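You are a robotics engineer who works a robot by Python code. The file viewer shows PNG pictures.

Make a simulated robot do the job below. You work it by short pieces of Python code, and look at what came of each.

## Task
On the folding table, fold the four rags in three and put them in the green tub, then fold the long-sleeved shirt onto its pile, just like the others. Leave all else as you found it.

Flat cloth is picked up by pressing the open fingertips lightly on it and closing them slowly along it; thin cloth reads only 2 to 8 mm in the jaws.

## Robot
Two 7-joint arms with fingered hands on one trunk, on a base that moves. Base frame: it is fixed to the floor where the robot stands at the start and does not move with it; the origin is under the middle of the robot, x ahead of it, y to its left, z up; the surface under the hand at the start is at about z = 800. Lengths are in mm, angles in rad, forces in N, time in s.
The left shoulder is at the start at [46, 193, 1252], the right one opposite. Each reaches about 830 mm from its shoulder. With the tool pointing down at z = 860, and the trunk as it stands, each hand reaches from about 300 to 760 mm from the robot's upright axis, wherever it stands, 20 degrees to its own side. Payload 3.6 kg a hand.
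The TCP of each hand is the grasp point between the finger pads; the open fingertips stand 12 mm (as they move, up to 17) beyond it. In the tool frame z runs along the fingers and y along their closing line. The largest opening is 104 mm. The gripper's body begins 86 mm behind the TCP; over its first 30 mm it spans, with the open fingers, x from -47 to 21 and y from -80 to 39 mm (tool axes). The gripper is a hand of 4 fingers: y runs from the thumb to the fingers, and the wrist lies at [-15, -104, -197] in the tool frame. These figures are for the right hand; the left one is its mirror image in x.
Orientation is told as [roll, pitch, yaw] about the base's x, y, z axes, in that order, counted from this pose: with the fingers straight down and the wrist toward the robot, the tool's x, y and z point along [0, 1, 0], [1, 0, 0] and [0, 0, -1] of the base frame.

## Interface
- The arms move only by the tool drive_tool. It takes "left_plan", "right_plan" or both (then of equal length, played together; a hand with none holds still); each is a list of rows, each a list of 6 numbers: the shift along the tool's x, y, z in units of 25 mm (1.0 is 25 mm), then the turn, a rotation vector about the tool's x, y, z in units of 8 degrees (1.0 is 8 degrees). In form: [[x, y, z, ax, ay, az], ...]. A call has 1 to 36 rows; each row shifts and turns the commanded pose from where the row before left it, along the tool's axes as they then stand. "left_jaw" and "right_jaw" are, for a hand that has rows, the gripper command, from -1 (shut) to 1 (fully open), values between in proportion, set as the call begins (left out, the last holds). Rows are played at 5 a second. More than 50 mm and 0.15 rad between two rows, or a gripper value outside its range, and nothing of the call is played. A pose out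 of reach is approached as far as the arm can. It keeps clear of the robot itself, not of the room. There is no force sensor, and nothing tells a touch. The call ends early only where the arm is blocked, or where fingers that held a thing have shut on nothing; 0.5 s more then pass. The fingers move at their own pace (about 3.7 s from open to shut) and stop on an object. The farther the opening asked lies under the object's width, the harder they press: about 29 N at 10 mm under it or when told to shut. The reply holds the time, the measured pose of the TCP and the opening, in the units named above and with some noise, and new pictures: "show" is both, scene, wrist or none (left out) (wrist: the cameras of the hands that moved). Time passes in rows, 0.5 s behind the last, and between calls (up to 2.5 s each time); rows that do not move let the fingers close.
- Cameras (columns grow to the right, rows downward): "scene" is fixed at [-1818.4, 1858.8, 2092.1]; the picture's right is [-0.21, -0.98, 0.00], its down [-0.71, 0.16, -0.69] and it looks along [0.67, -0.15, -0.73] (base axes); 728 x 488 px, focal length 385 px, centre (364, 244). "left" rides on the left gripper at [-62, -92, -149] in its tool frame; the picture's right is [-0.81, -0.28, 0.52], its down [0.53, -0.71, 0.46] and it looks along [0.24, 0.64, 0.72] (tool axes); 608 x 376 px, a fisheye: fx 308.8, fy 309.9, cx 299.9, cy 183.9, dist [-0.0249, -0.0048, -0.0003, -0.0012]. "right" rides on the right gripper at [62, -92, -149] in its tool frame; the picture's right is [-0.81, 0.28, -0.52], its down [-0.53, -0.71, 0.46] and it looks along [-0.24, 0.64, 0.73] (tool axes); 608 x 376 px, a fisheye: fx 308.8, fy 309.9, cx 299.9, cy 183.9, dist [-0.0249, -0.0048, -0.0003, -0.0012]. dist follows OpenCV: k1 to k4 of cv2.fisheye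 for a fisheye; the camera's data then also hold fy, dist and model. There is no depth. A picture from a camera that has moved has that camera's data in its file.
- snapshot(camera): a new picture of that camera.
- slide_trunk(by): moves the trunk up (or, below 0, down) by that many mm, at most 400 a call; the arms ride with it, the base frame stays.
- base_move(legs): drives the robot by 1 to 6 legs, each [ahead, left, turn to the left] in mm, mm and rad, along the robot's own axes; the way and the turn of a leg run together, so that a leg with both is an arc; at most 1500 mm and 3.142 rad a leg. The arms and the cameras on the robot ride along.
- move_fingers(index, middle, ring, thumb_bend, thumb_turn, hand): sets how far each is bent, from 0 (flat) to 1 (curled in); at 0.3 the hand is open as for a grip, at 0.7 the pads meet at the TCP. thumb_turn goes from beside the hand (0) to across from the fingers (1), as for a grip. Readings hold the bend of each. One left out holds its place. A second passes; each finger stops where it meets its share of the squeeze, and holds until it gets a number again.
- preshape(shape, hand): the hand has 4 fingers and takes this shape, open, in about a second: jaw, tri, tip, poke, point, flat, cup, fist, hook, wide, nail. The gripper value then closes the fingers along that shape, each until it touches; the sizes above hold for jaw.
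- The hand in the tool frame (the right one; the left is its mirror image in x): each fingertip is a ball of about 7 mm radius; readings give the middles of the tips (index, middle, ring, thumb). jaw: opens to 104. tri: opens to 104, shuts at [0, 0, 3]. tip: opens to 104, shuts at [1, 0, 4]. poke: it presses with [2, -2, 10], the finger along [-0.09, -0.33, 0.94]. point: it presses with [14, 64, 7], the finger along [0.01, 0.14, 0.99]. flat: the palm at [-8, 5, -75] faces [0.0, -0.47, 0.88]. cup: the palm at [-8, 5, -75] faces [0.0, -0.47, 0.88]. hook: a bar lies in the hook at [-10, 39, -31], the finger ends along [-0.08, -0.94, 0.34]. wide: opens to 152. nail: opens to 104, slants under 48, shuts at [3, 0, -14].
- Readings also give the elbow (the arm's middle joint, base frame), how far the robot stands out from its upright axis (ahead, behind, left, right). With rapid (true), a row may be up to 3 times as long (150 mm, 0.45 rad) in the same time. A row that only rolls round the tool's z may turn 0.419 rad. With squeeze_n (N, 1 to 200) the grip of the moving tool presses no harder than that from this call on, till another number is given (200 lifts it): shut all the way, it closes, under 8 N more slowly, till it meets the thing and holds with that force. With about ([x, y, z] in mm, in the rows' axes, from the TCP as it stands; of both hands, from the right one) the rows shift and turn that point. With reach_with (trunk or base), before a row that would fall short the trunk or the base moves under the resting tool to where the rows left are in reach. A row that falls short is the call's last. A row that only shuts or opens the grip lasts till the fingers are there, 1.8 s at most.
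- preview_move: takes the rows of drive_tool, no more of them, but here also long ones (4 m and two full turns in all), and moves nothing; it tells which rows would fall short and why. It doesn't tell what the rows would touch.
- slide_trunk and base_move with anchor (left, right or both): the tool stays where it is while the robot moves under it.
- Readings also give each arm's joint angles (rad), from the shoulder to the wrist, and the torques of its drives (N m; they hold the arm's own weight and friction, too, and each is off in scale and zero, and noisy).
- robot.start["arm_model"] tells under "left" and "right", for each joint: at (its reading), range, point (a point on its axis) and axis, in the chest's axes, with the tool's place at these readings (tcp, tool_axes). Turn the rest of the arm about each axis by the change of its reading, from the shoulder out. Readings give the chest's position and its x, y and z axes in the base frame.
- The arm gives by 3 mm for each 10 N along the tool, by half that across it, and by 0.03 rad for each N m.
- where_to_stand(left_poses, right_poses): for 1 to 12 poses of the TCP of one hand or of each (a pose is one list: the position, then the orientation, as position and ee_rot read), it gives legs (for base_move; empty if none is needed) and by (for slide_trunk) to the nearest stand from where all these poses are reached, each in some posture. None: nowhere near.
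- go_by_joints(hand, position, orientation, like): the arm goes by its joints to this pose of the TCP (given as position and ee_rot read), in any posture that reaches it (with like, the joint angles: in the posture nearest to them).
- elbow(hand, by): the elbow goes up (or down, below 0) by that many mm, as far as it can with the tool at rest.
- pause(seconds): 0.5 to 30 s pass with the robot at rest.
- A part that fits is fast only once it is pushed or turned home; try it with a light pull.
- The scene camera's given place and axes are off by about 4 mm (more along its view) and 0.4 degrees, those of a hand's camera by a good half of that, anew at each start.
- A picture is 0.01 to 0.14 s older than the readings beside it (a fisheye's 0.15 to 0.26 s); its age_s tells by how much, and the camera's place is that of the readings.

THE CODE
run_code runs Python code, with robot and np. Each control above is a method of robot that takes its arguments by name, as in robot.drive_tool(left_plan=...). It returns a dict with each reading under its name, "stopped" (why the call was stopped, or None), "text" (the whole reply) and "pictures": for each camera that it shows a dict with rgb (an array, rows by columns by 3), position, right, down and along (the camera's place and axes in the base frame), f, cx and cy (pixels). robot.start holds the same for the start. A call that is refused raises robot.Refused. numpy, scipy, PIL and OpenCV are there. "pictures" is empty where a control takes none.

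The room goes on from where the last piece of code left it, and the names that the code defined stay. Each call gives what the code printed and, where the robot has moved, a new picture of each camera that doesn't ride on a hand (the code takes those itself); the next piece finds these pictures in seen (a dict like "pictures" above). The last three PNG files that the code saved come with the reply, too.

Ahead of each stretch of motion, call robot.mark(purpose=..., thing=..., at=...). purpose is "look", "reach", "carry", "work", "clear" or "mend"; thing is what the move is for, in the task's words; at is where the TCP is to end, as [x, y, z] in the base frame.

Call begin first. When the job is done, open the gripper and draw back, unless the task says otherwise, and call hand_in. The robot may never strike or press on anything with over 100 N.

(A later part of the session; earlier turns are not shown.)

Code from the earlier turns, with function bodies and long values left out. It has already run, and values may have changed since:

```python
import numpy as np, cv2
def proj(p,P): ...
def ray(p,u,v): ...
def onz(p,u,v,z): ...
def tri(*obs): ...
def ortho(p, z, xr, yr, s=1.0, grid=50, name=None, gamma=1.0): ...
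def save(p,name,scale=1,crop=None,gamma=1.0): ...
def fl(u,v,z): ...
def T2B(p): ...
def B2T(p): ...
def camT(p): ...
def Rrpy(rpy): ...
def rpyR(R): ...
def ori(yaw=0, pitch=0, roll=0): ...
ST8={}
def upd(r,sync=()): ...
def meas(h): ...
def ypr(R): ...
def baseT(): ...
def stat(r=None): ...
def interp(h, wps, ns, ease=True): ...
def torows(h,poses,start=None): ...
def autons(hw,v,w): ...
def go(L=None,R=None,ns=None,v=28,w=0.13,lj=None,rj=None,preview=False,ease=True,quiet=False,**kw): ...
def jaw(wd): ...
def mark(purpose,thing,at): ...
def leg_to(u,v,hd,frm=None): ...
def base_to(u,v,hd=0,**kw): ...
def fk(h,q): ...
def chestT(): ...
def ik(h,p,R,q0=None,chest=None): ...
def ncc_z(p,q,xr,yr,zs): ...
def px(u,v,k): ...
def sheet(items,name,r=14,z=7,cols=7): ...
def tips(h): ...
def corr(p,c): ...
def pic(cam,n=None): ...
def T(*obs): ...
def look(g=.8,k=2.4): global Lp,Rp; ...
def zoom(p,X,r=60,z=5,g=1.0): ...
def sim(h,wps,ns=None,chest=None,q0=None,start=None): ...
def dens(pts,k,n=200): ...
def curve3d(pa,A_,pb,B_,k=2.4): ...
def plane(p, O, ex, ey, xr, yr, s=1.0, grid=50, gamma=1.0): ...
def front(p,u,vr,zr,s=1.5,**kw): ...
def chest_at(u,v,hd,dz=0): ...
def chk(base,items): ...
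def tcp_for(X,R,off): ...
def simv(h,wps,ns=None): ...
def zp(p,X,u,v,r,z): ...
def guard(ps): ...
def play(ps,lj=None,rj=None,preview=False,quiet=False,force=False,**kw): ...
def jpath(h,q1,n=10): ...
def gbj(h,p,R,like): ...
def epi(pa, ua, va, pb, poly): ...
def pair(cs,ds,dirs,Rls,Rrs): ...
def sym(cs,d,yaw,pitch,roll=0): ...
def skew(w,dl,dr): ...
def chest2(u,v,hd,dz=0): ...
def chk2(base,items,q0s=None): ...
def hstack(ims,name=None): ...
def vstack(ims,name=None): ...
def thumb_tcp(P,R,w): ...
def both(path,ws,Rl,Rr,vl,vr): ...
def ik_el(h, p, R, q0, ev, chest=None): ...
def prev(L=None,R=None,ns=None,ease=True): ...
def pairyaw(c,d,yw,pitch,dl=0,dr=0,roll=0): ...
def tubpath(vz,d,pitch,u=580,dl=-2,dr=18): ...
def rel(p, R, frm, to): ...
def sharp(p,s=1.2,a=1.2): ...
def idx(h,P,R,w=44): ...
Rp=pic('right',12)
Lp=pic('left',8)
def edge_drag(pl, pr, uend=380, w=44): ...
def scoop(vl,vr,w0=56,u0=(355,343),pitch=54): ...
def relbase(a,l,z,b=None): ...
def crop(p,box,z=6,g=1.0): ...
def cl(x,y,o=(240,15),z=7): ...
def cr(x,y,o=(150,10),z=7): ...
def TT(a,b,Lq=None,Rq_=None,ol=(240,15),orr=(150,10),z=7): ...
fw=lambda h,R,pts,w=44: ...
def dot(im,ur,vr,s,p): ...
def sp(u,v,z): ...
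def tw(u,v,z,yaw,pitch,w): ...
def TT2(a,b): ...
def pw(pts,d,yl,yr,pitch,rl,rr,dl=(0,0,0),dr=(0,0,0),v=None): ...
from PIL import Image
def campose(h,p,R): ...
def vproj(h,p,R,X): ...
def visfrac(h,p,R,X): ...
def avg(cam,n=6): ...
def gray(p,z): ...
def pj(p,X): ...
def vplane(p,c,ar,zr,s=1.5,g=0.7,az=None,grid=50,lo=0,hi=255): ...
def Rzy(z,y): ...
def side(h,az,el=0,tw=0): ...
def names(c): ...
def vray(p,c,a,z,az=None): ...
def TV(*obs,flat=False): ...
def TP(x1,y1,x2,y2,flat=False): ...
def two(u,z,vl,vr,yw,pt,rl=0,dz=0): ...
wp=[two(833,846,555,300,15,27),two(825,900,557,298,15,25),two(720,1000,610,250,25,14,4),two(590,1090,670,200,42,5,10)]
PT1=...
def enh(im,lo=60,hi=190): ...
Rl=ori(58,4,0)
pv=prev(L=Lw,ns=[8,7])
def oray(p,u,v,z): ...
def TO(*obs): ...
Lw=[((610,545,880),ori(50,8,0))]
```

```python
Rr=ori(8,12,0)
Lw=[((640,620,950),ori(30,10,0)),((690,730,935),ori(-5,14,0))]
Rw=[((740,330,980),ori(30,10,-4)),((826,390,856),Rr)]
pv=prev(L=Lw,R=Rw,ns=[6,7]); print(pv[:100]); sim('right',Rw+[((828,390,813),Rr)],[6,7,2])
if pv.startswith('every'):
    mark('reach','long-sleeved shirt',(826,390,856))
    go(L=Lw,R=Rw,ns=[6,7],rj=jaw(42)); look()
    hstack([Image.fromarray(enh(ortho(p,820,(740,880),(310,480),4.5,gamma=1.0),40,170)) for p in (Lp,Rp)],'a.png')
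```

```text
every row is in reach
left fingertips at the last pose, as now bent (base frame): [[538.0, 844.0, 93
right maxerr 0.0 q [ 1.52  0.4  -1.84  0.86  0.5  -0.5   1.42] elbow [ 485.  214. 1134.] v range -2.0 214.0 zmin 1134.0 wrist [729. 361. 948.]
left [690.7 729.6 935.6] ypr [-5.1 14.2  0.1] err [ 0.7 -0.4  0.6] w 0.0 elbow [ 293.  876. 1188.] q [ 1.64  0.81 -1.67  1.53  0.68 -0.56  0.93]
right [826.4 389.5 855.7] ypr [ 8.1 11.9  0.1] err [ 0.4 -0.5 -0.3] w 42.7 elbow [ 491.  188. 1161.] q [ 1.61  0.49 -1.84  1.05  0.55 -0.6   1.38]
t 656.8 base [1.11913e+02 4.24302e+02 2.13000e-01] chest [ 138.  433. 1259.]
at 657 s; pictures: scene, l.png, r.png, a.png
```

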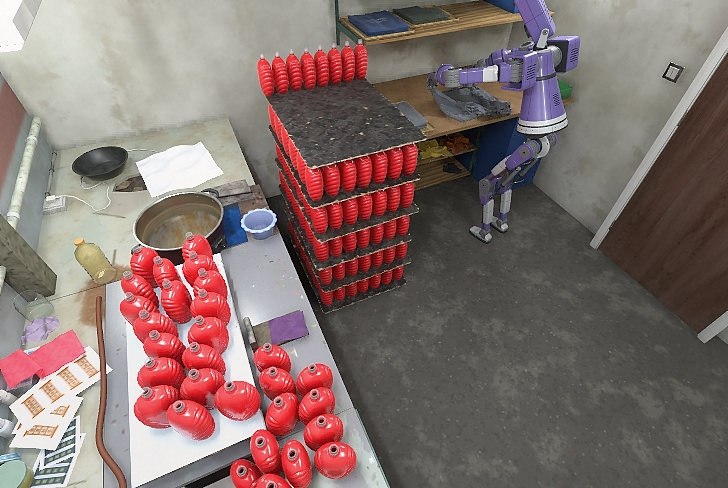

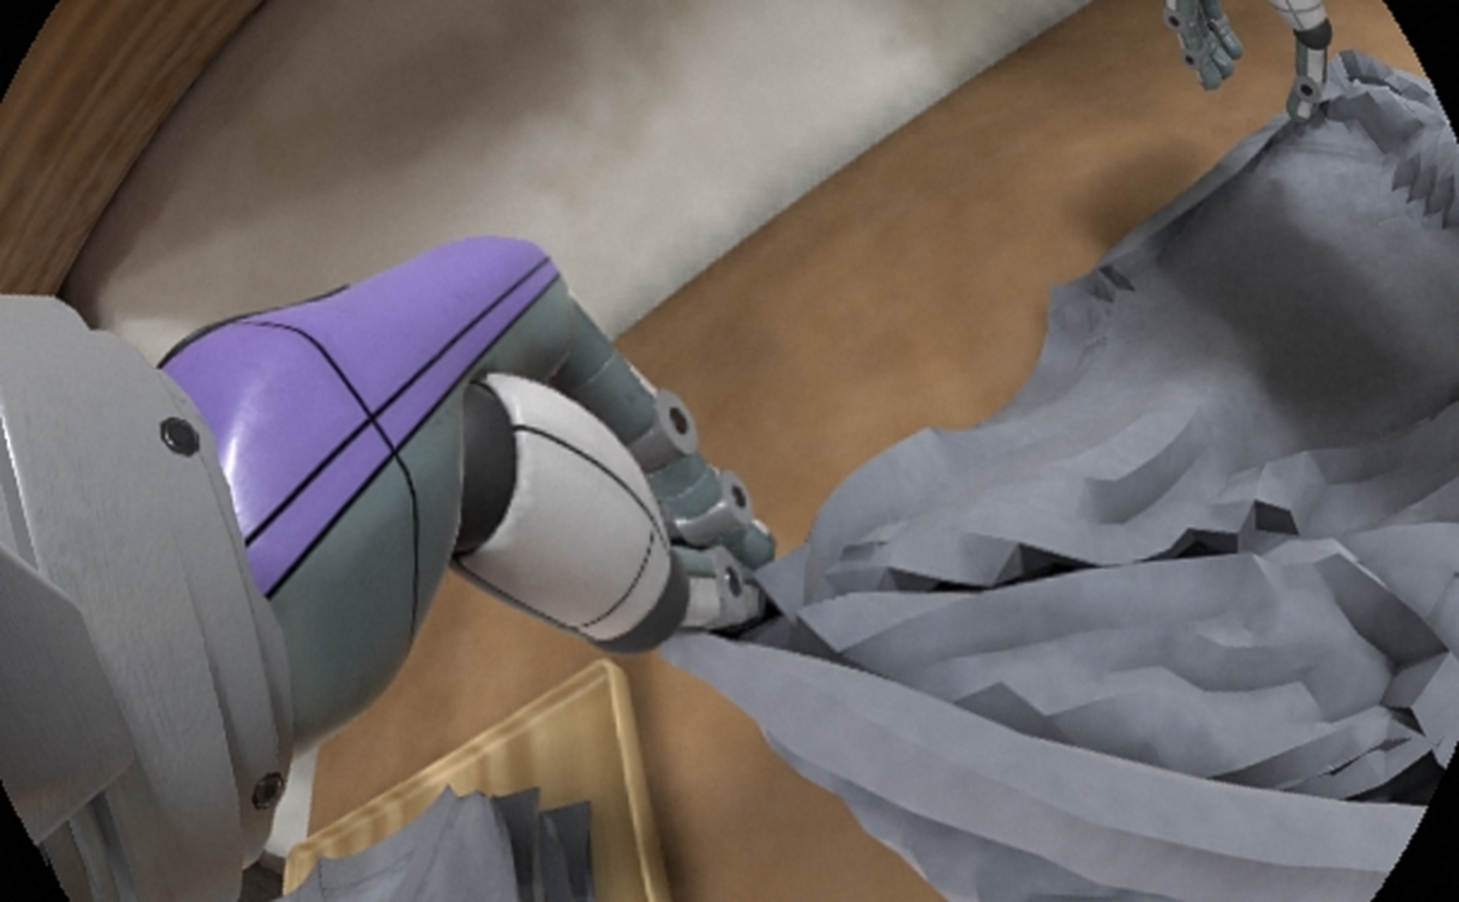

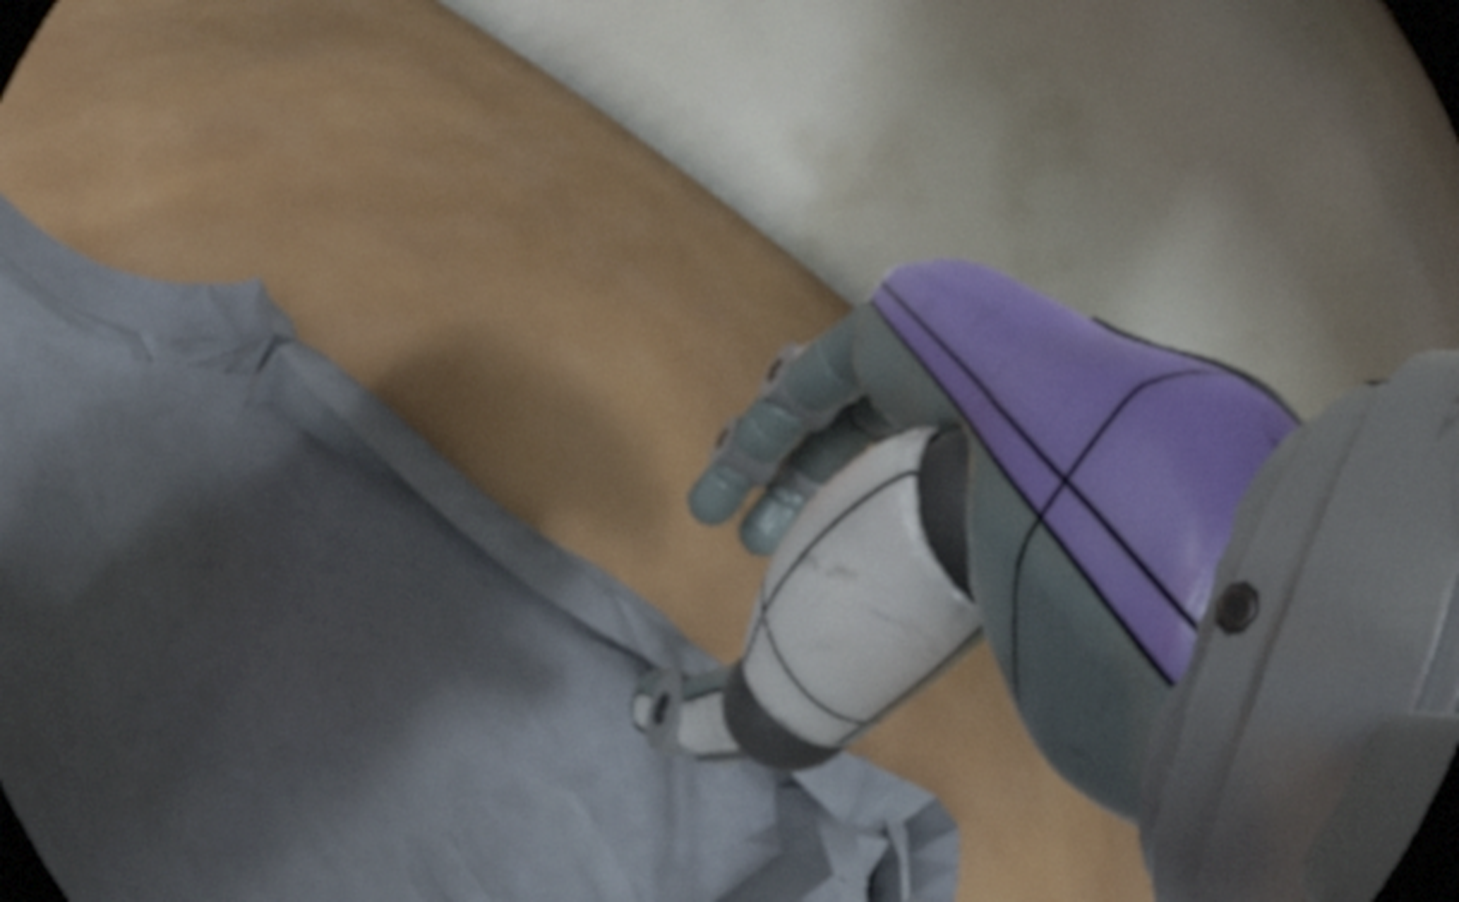

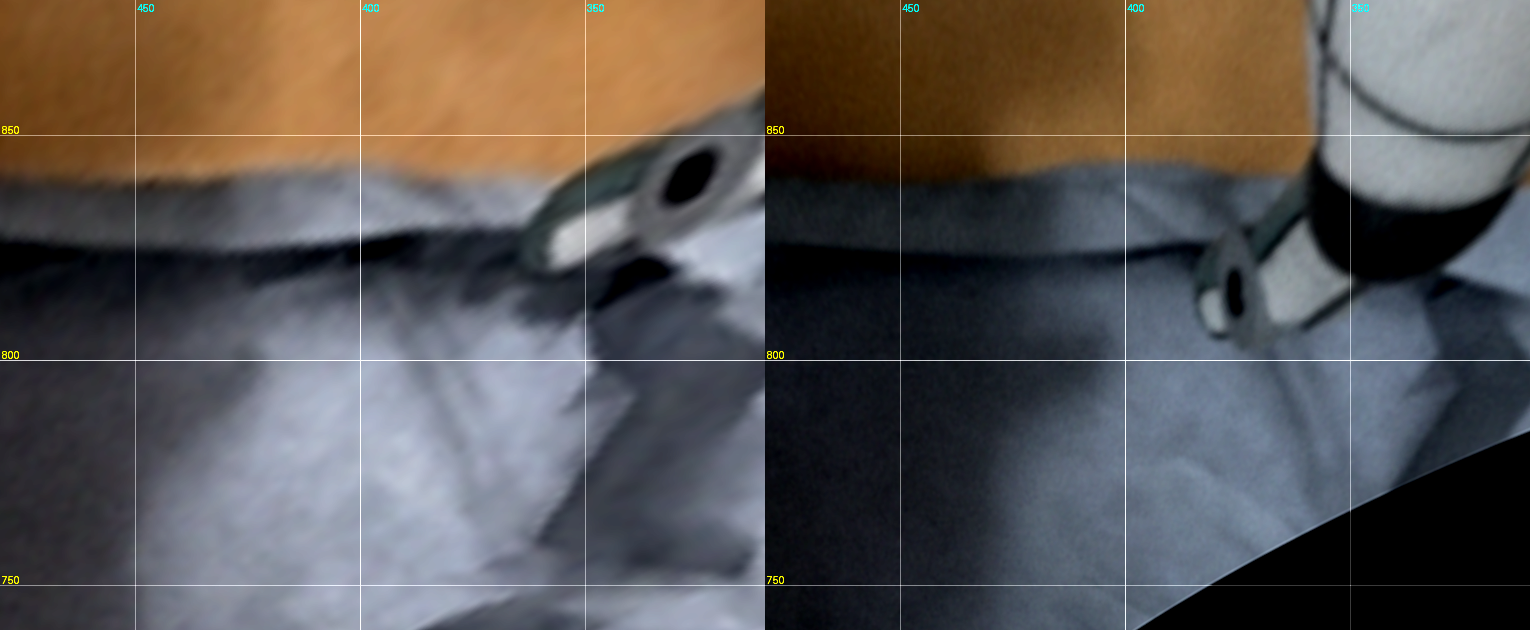

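```python
go(R=[((831,392,819),Rr)],ns=[3],quiet=True)
go(R=[((829,392,816),Rr),((826,392,813.5),Rr),((826,392,813.5),Rr)],ns=[3,3,1],rj=-1,squeeze_n=20,ease=False,quiet=True)
go(R=[((800,370,900),ori(15,16,0))],ns=[4]); look()
```

```text
left [690.6 729.8 935.4] ypr [-4.9 14.1  0. ] err [ 0.6 -0.2  0.4] w 0.0 elbow [ 293.  876. 1189.] q [ 1.64  0.81 -1.67  1.53  0.68 -0.56  0.93]
right [800.7 369.7 900.1] ypr [14.9 15.9 -0. ] err [ 0.7 -0.3  0.1] w 0.0 elbow [ 478.  125. 1188.] q [ 1.68  0.71 -1.85  1.38  0.41 -0.6   1.43]
t 661.6 base [1.11913e+02 4.24302e+02 2.13000e-01] chest [ 138.  433. 1259.]
at 662 s; pictures: scene, l.png, r.png
```

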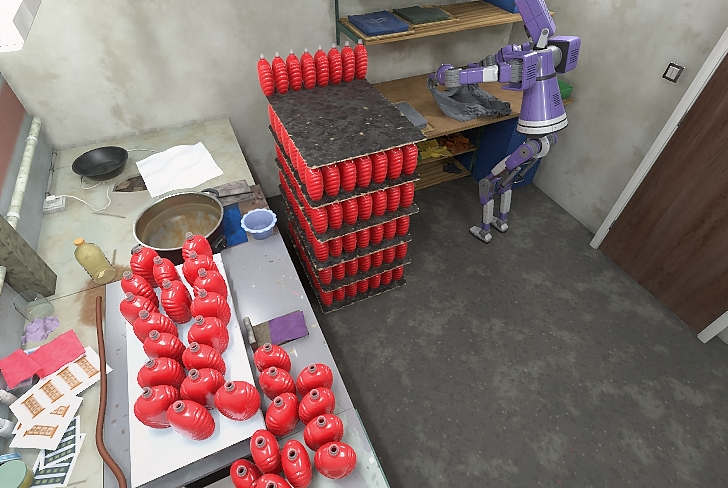

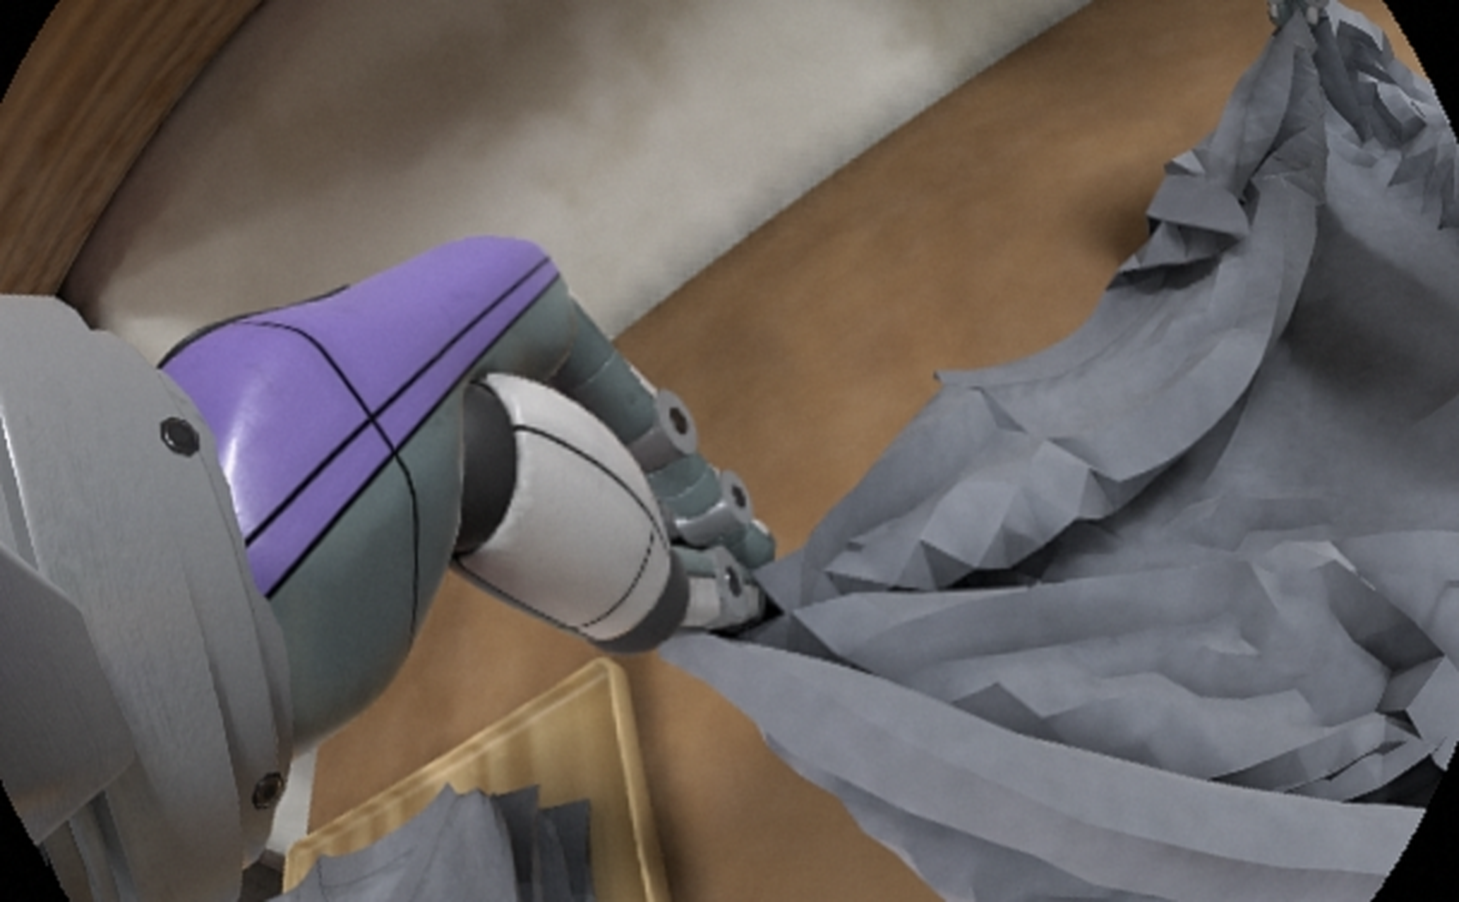

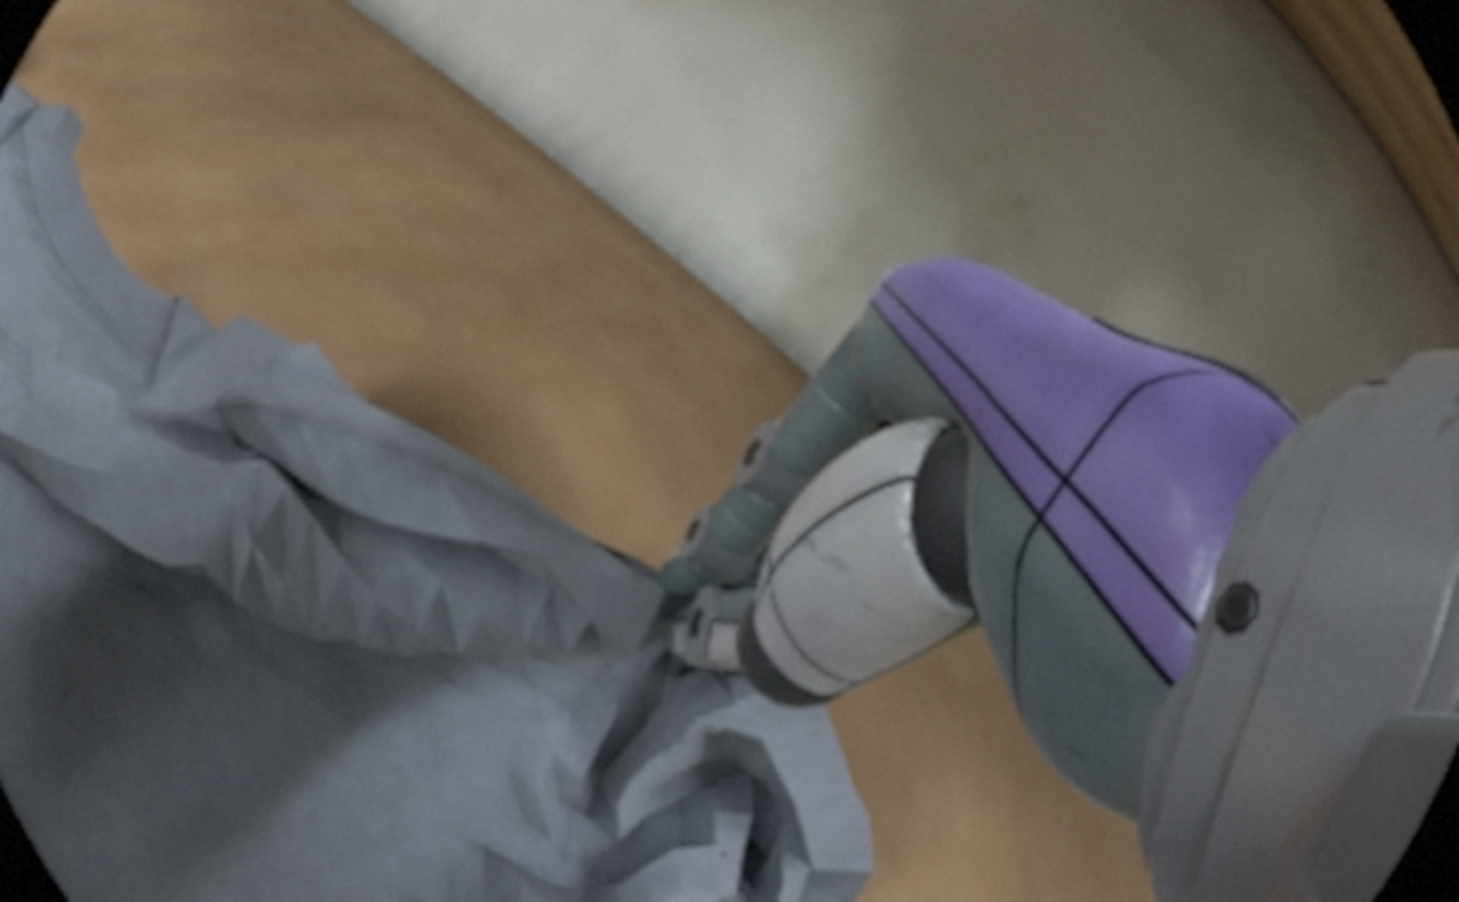

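```python
print(relbase(600,210,1060))
pl=relbase(610,208,1060); pr=relbase(610,-208,1060)
pl=pl[0] if isinstance(pl,tuple) and len(pl)==2 else pl; pr=pr[0] if isinstance(pr,tuple) and len(pr)==2 else pr
Lw=[(pl,ori(12-25,22,0))]; Rw=[(pr,ori(12+25,22,0))]
pv=prev(L=Lw,R=Rw,ns=[7]); print(pv[:100])
mark('work','long-sleeved shirt',(520,630,1480))
go(L=Lw,R=Rw,ns=[7],quiet=True)
base_to(-85,410,0)
wp=[two(520,1300,625,195,30,30,8),two(510,1480,630,190,38,30,16)]
Lw=[w_[0] for w_ in wp]; Rw=[w_[1] for w_ in wp]
pv=prev(L=Lw,R=Rw,ns=[7,7]); print(pv[:100]); sim('right',Rw,[7,7])
if pv.startswith('every'):
    go(L=Lw,R=Rw,ns=[7,7]); look()
```

```text
[ 491.77397303  667.68921254 1060.        ]
right hand would fall short: row 6, 7 (row 6: joint 4 at its end (1 is at the shoulder); short by 18
Traceback (most recent call last):
  File "code275", line 7, in <module>
    go(L=Lw,R=Rw,ns=[7],quiet=True)
    ~~^^^^^^^^^^^^^^^^^^^^^^^^^^^^^
  File "code70", line 16, in play
    return _play(ps,lj,rj,preview,quiet,**kw)
AssertionError: row too long
at 662 s; pictures: scene
```

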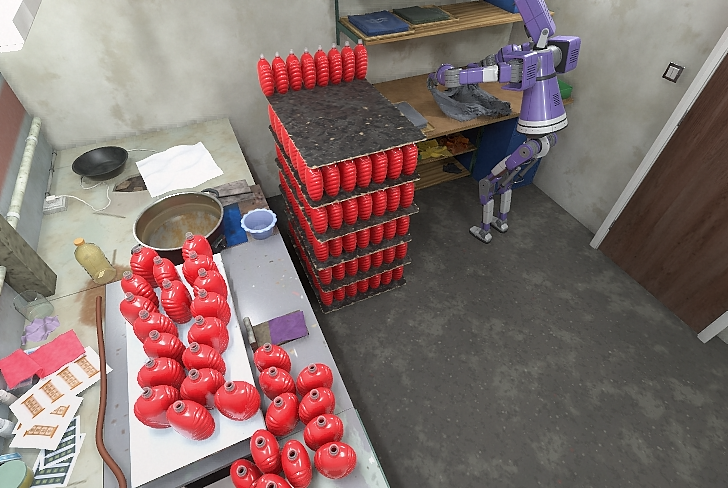

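```python
def rb(a,l,z):
    u,v,h=baseT(); return np.array([u+a*np.cos(h)-l*np.sin(h),v+a*np.sin(h)+l*np.cos(h),z])
def G(L=None,R=None,ns=None,**kw):
    pv=prev(L=L,R=R,ns=ns)
    if not pv.startswith('every'): raise RuntimeError(pv[:500])
    return go(L=L,R=R,ns=ns,**kw)
print(rb(600,208,1060),rb(600,-208,1060))
G(L=[(rb(600,208,1060),ori(12-25,22,0))],R=[(rb(600,-208,1060),ori(12+25,22,0))],ns=[7],quiet=True)
base_to(-85,410,0)
wp=[two(520,1300,625,195,30,30,8),two(510,1480,630,190,38,30,16)]
Lw=[w_[0] for w_ in wp]; Rw=[w_[1] for w_ in wp]
sim('right',Rw,[7,7])
G(L=Lw,R=Rw,ns=[7,7]); look()
```

```text
[ 654.38346949  754.43760256 1060.        ] [ 742.32297834  347.83873047 1060.        ]
left [ 514.   615.8 1060.8] ypr [-25.4  22.1  -0.1] err [0. 0. 0.] w 0.0 elbow [ 132.  868. 1244.] q [ 1.88  1.08 -1.68  1.79  1.01 -0.48  0.61]
right [ 513.1  200.6 1060.6] ypr [24.6 22.   0. ] err [0. 0. 0.] w 0.0 elbow [ 136.  -36. 1291.] q [ 2.22  1.04 -2.13  1.79  0.9  -0.33  0.87]
t 666.1 base [-8.68470e+01  4.14006e+02 -1.00000e-03] chest [ -59.  414. 1259.]
right maxerr 0.0 q [ 2.78  0.8  -1.82  1.23  1.96 -0.94 -0.19] elbow [ 117.   17. 1431.] v range -41.0 17.0 zmin 1292.0 wrist [ 384.  127. 1576.]
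left [ 510.9  628.6 1479.9] ypr [-37.8  30.   15.9] err [ 0.9 -1.4 -0.1] w 0.0 elbow [ 150.  808. 1398.] q [ 2.55  0.79 -1.39  1.24  1.68 -1.11 -0.11]
right [ 511.   190.6 1479.5] ypr [ 38.   30.  -15.7] err [ 1.   0.6 -0.5] w 0.0 elbow [ 132.   16. 1415.] q [ 2.68  0.81 -1.63  1.23  1.84 -1.02 -0.16]
t 670.3 base [-8.71410e+01  4.14065e+02 -1.00000e-03] chest [ -58.  413. 1258.]
at 670 s; pictures: scene, l.png, r.png
```

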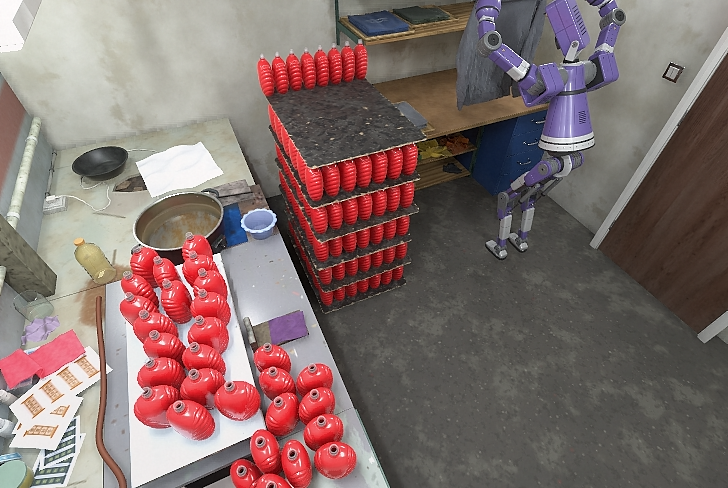

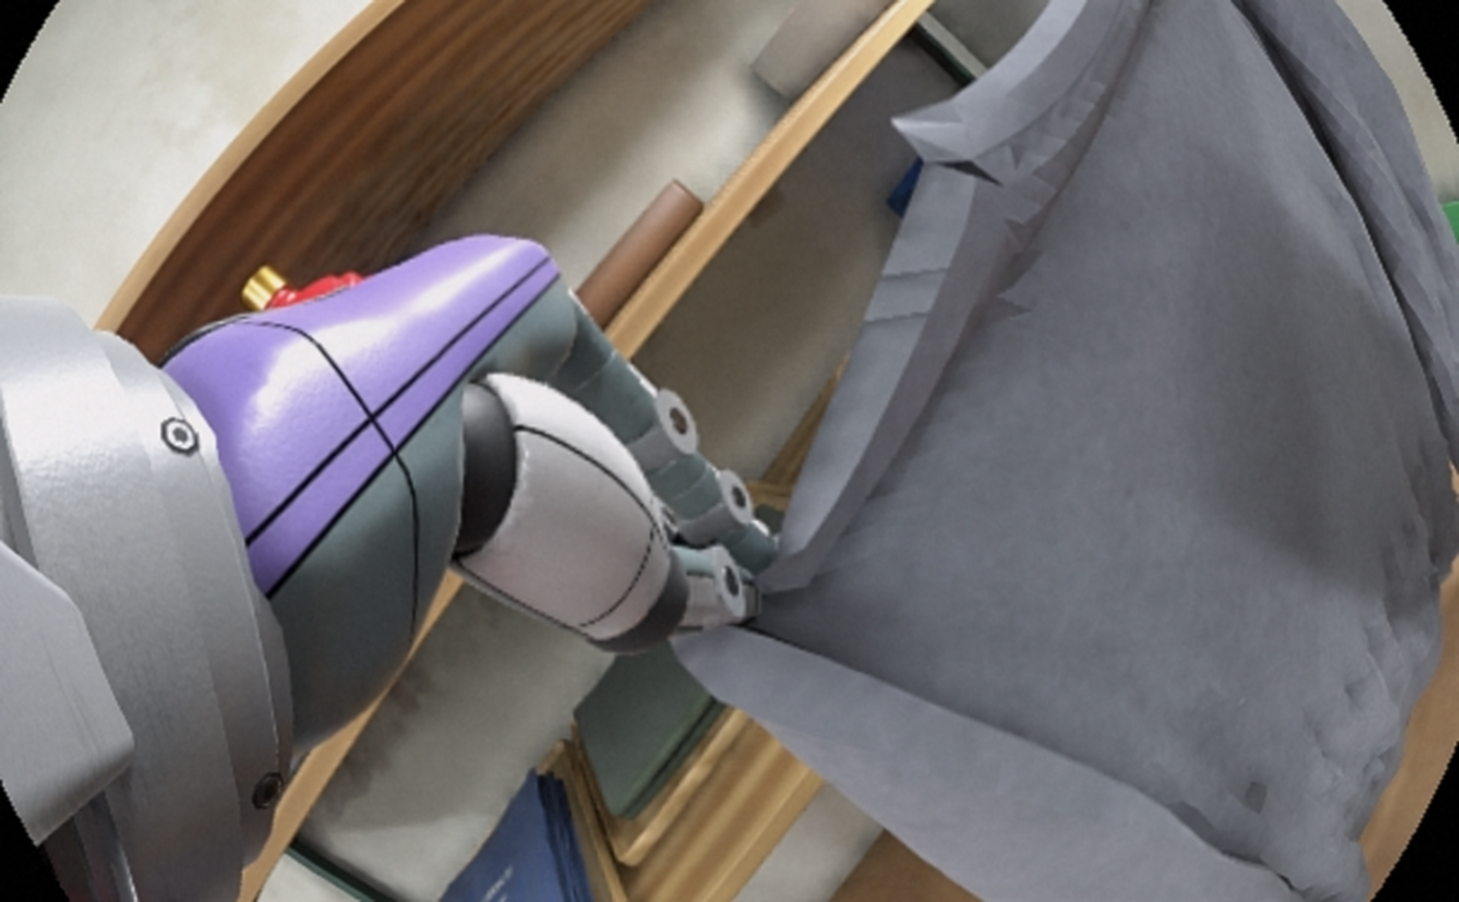

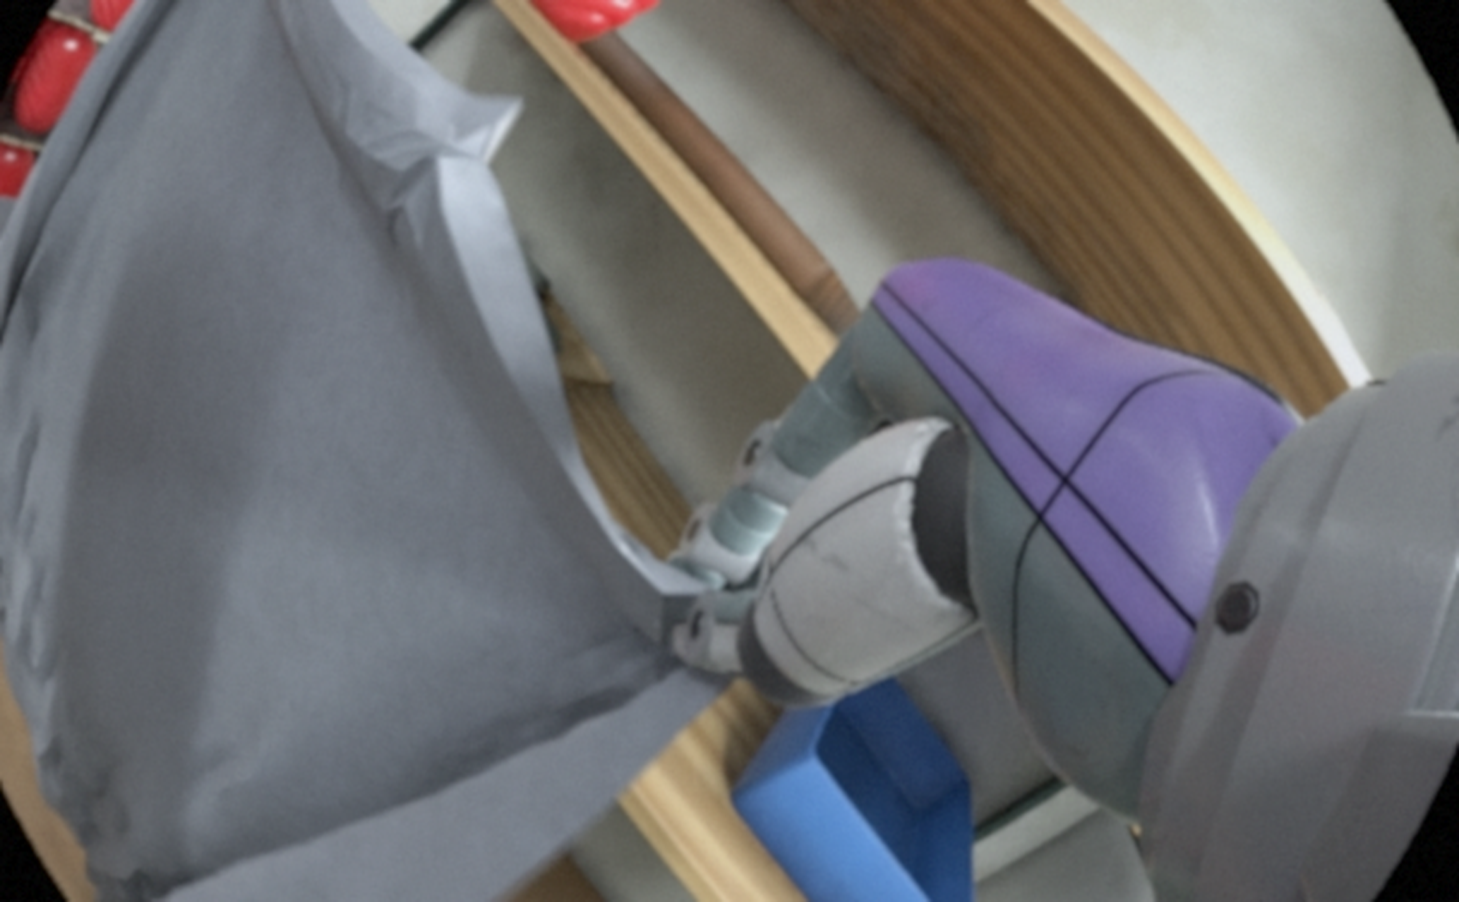

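```python
La=avg('left',8); Ra=avg('right',8); sc=avg('scene',8); PS13=(La,Ra)
ims=[np.array(vplane(p,(510,410),(-330,330),(780,1540),0.92,0.9,az=0,lo=30,hi=190)) for p in (La,Ra,sc)]
Image.fromarray(np.hstack(ims)).save('a.png')
hstack([crop(sc,(445,0,560,125),9,0.8)],'b.png')
```

```text
at 674 s; pictures: a.png, b.png
```

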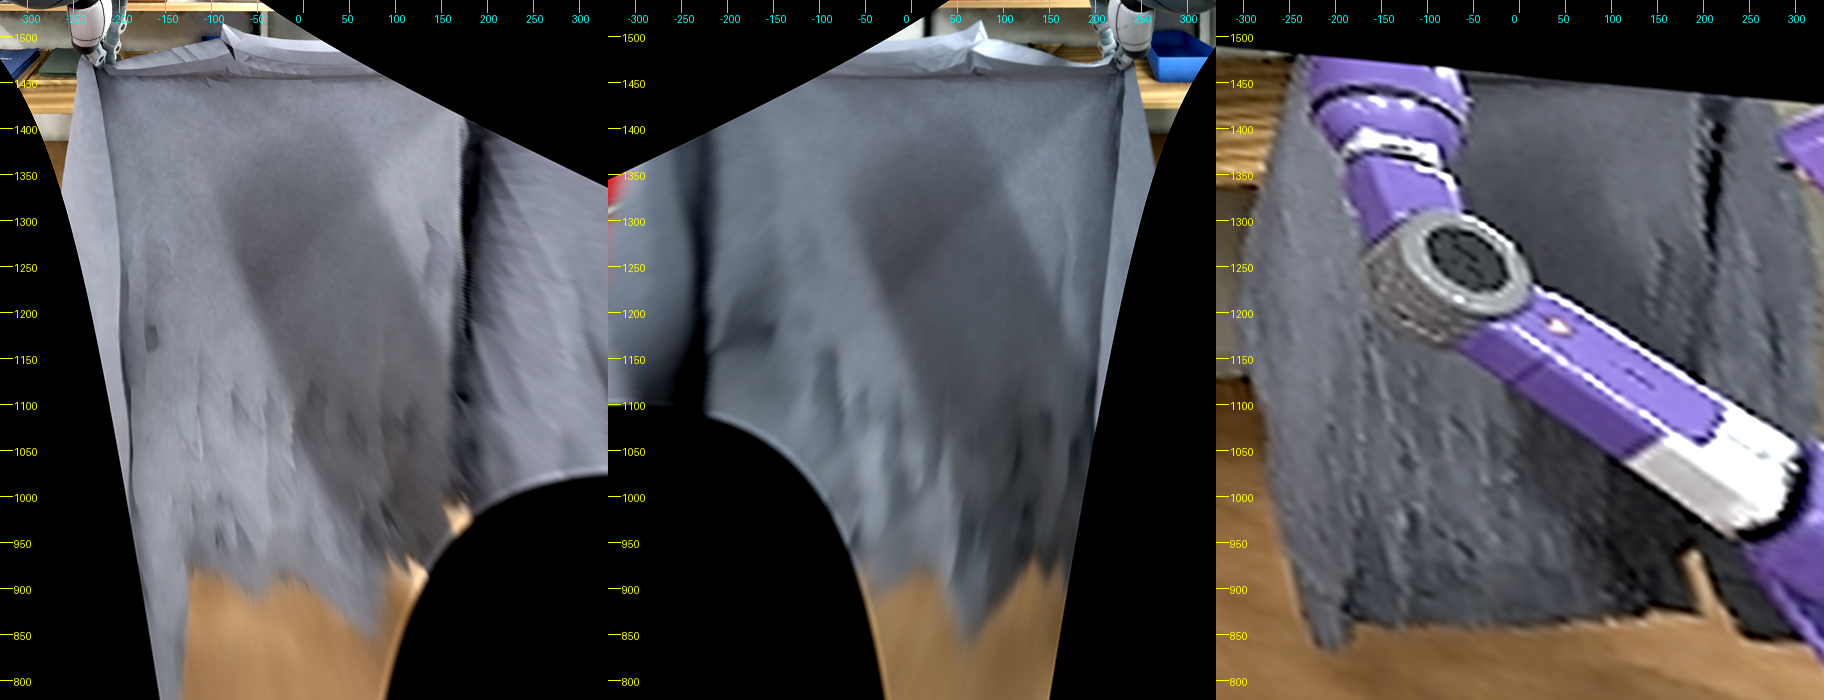

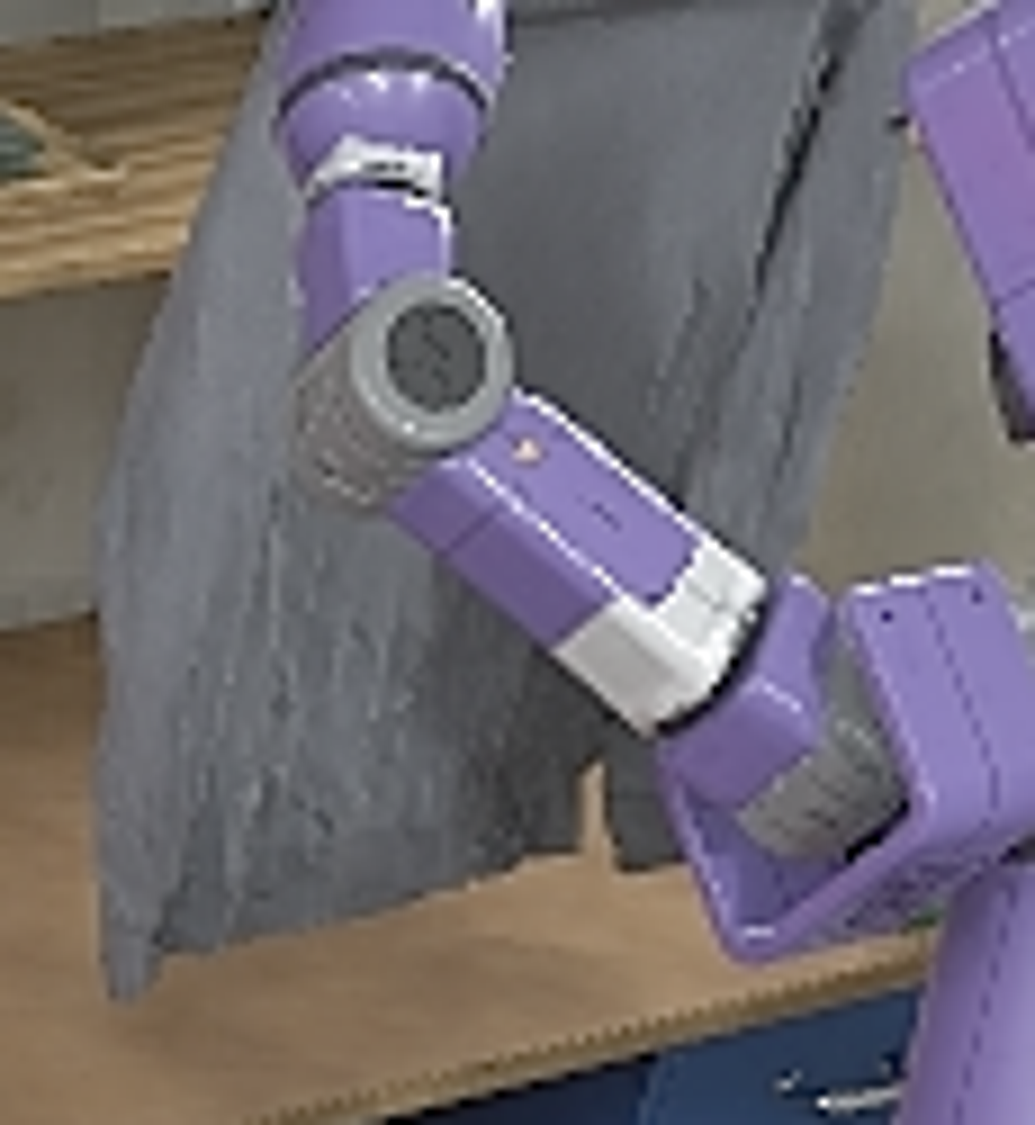

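```python
for pt,yw in ((30,38),(20,38),(40,38),(40,50),(30,55)):
    wp=[two(345,1470,630,190,yw,pt,12),two(340,1330,630,190,yw,pt,8),two(600,1110,630,190,25,25,0)]
    Lw=[w_[0] for w_ in wp]; Rw=[w_[1] for w_ in wp]
    print(pt,yw,prev(L=Lw,R=Rw,ns=[6,5,11])[:260].replace('\n',' | '))
for bu in (110,125):
  for u_,pt in ((870,30),(890,35),(900,40),(910,45)):
    chk2((bu,410,0,0),[('left',(u_,629,825),ori(-5,pt,0))])
print(ST8.keys())
for k in ST8:
    if 'out' in k or 'ahead' in k: print(k,ST8[k])
```

```text
30 38 every row is in reach | left fingertips at the last pose, as now bent (base frame): [[468.0, 728.0, 1107.0], [474.0, 747.0, 1106.0], [472.0, 763.0, 1109.0], [462.0, 739.0, 1104.0]] | right fingertips at the last pose, as now bent (base frame): [[552.0, 310.0, 1107
20 38 every row is in reach | left fingertips at the last pose, as now bent (base frame): [[468.0, 728.0, 1107.0], [474.0, 747.0, 1107.0], [472.0, 763.0, 1109.0], [462.0, 739.0, 1104.0]] | right fingertips at the last pose, as now bent (base frame): [[552.0, 310.0, 1107
40 38 every row is in reach | left fingertips at the last pose, as now bent (base frame): [[468.0, 728.0, 1107.0], [474.0, 747.0, 1107.0], [472.0, 763.0, 1109.0], [462.0, 739.0, 1104.0]] | right fingertips at the last pose, as now bent (base frame): [[552.0, 310.0, 1107
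40 50 every row is in reach | left fingertips at the last pose, as now bent (base frame): [[468.0, 728.0, 1107.0], [474.0, 747.0, 1106.0], [472.0, 763.0, 1109.0], [462.0, 739.0, 1104.0]] | right fingertips at the last pose, as now bent (base frame): [[552.0, 310.0, 1107
30 55 every row is in reach | left fingertips at the last pose, as now bent (base frame): [[468.0, 729.0, 1107.0], [474.0, 748.0, 1106.0], [472.0, 764.0, 1109.0], [462.0, 739.0, 1104.0]] | right fingertips at the last pose, as now bent (base frame): [[552.0, 310.0, 1107
base (110, 410, 0, 0)
   left (870, 629, 825) [-5. 30. -0.] err 10.1 q [ 1.39  0.18 -1.72  0.19  1.3   0.16  0.37] elb [ 427.  631. 1093.] wr [726. 654. 926.]
base (110, 410, 0, 0)
   left (890, 629, 825) [-5. 35.  0.] err 33.3 q [ 1.36  0.21 -1.49  0.27 -1.56 -0.21  3.  ] elb [ 424.  638. 1090.] wr [725. 647. 924.]
base (110, 410, 0, 0)
   left (900, 629, 825) [-5. 40.  0.] err 46.3 q [ 1.34  0.2  -1.49  0.26 -1.56 -0.29  3.  ] elb [ 422.  635. 1086.] wr [721. 645. 920.]
base (110, 410, 0, 0)
   left (910, 629, 825) [-5. 45.  0.] err 61.5 q [ 1.33  0.19 -1.48  0.25 -1.57 -0.36  3.  ] elb [ 420.  633. 1082.] wr [718. 643. 916.]
base (125, 410, 0, 0)
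   left (870, 629, 825) [-5. 30. -0.] err 0.0 q [ 1.34  0.3  -1.45  0.43  1.82  0.12 -0.41] elb [ 433.  668. 1090.] wr [733. 656. 922.]
base (125, 410, 0, 0)
   left (890, 629, 825) [-5. 35.  0.] err 19.0 q [ 1.34  0.23 -1.49  0.31 -1.56 -0.22  3.  ] elb [ 436.  646. 1087.] wr [734. 650. 918.]
base (125, 410, 0, 0)
   left (900, 629, 825) [-5. 40.  0.] err 32.4 q [ 1.33  0.22 -1.49  0.29 -1.56 -0.31  3.  ] elb [ 433.  641. 1082.] wr [731. 647. 913.]
base (125, 410, 0, 0)
   left (910, 629, 825) [-5. 45.  0.] err 47.7 q [ 1.31  0.21 -1.49  0.28 -1.57 -0.39  3.  ] elb [ 432.  638. 1078.] wr [727. 644. 909.]
dict_keys(['stopped', 'time_s', 'left_position', 'left_ee_rot', 'left_gripper_width', 'left_shape', 'left_bend', 'left_fingertips', 'left_joint angles', 'left_joint torques', 'left_elbow', 'right_position', 'right_ee_rot', 'right_gripper_width', 'right_shape', 'right_bend', 'right_fingertips', 'right_joint angles', 'right_joint torques', 'right_elbow', 'trunk travel left (down, up)', 'robot x, y, heading', 'stands out', 'chest position', 'chest axes', 'arm_model', 'last', "left joints allow a turn about the tool's z of", "right joints allow a turn about the tool's z of", 'left hand out of reach, approached as far as the arm can', 'right hand out of reach, approached as far as the arm can'])
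stands out [620.0, 260.0, 460.0, 460.0]
left joints allow a turn about the tool's z of [0.698, -2.269]
right joints allow a turn about the tool's z of [2.269, -0.698]
left hand out of reach, approached as far as the arm can row 1
right hand out of reach, approached as far as the arm can row 1
at 674 s; pictures: scene
```

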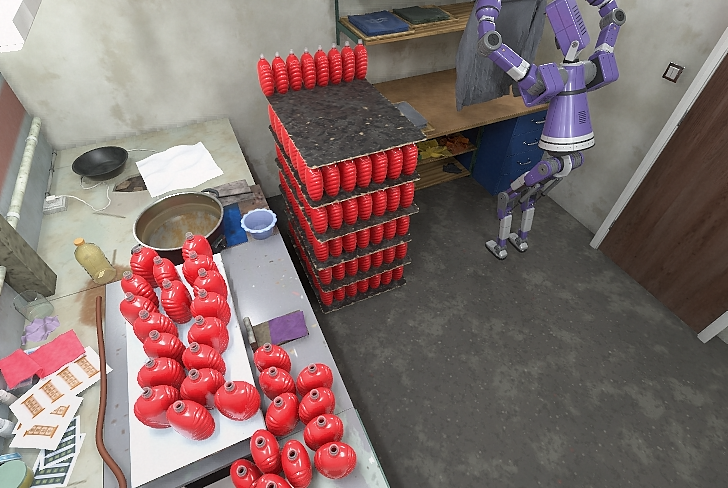

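```python
wp=[two(345,1470,630,190,38,30,12),two(338,1290,630,190,35,32,8),two(590,1095,630,190,22,25,0)]
Lw=[w_[0] for w_ in wp]; Rw=[w_[1] for w_ in wp]
sim('right',Rw,[8,7,11])
mark('work','long-sleeved shirt',(860,629,830))
G(L=Lw,R=Rw,ns=[8,7,11]); look()
sc=pic('scene'); hstack([crop(sc,(435,50,560,150),9,0.8)],'b.png')
```

```text
right maxerr 0.0 q [ 2.17  0.89 -2.04  1.48  1.3  -0.28  0.51] elbow [ 173.   -6. 1294.] v range -91.0 11.0 zmin 1266.0 wrist [ 476.  128. 1204.]
left [ 590.7  629.6 1094.9] ypr [-21.9  25.   -0.1] err [ 0.7 -0.4 -0.1] w 0.0 elbow [ 172.  837. 1259.] q [ 1.96  0.92 -1.72  1.48  1.23 -0.42  0.44]
right [ 590.8  190.4 1094. ] ypr [21.8 24.9  0.3] err [ 0.8  0.4 -1. ] w 0.0 elbow [ 170.  -12. 1260.] q [ 1.96  0.93 -1.73  1.47  1.28 -0.4   0.39]
t 680.1 base [-8.71410e+01  4.14065e+02 -1.00000e-03] chest [ -58.  414. 1259.]
at 681 s; pictures: scene, l.png, r.png, b.png
```

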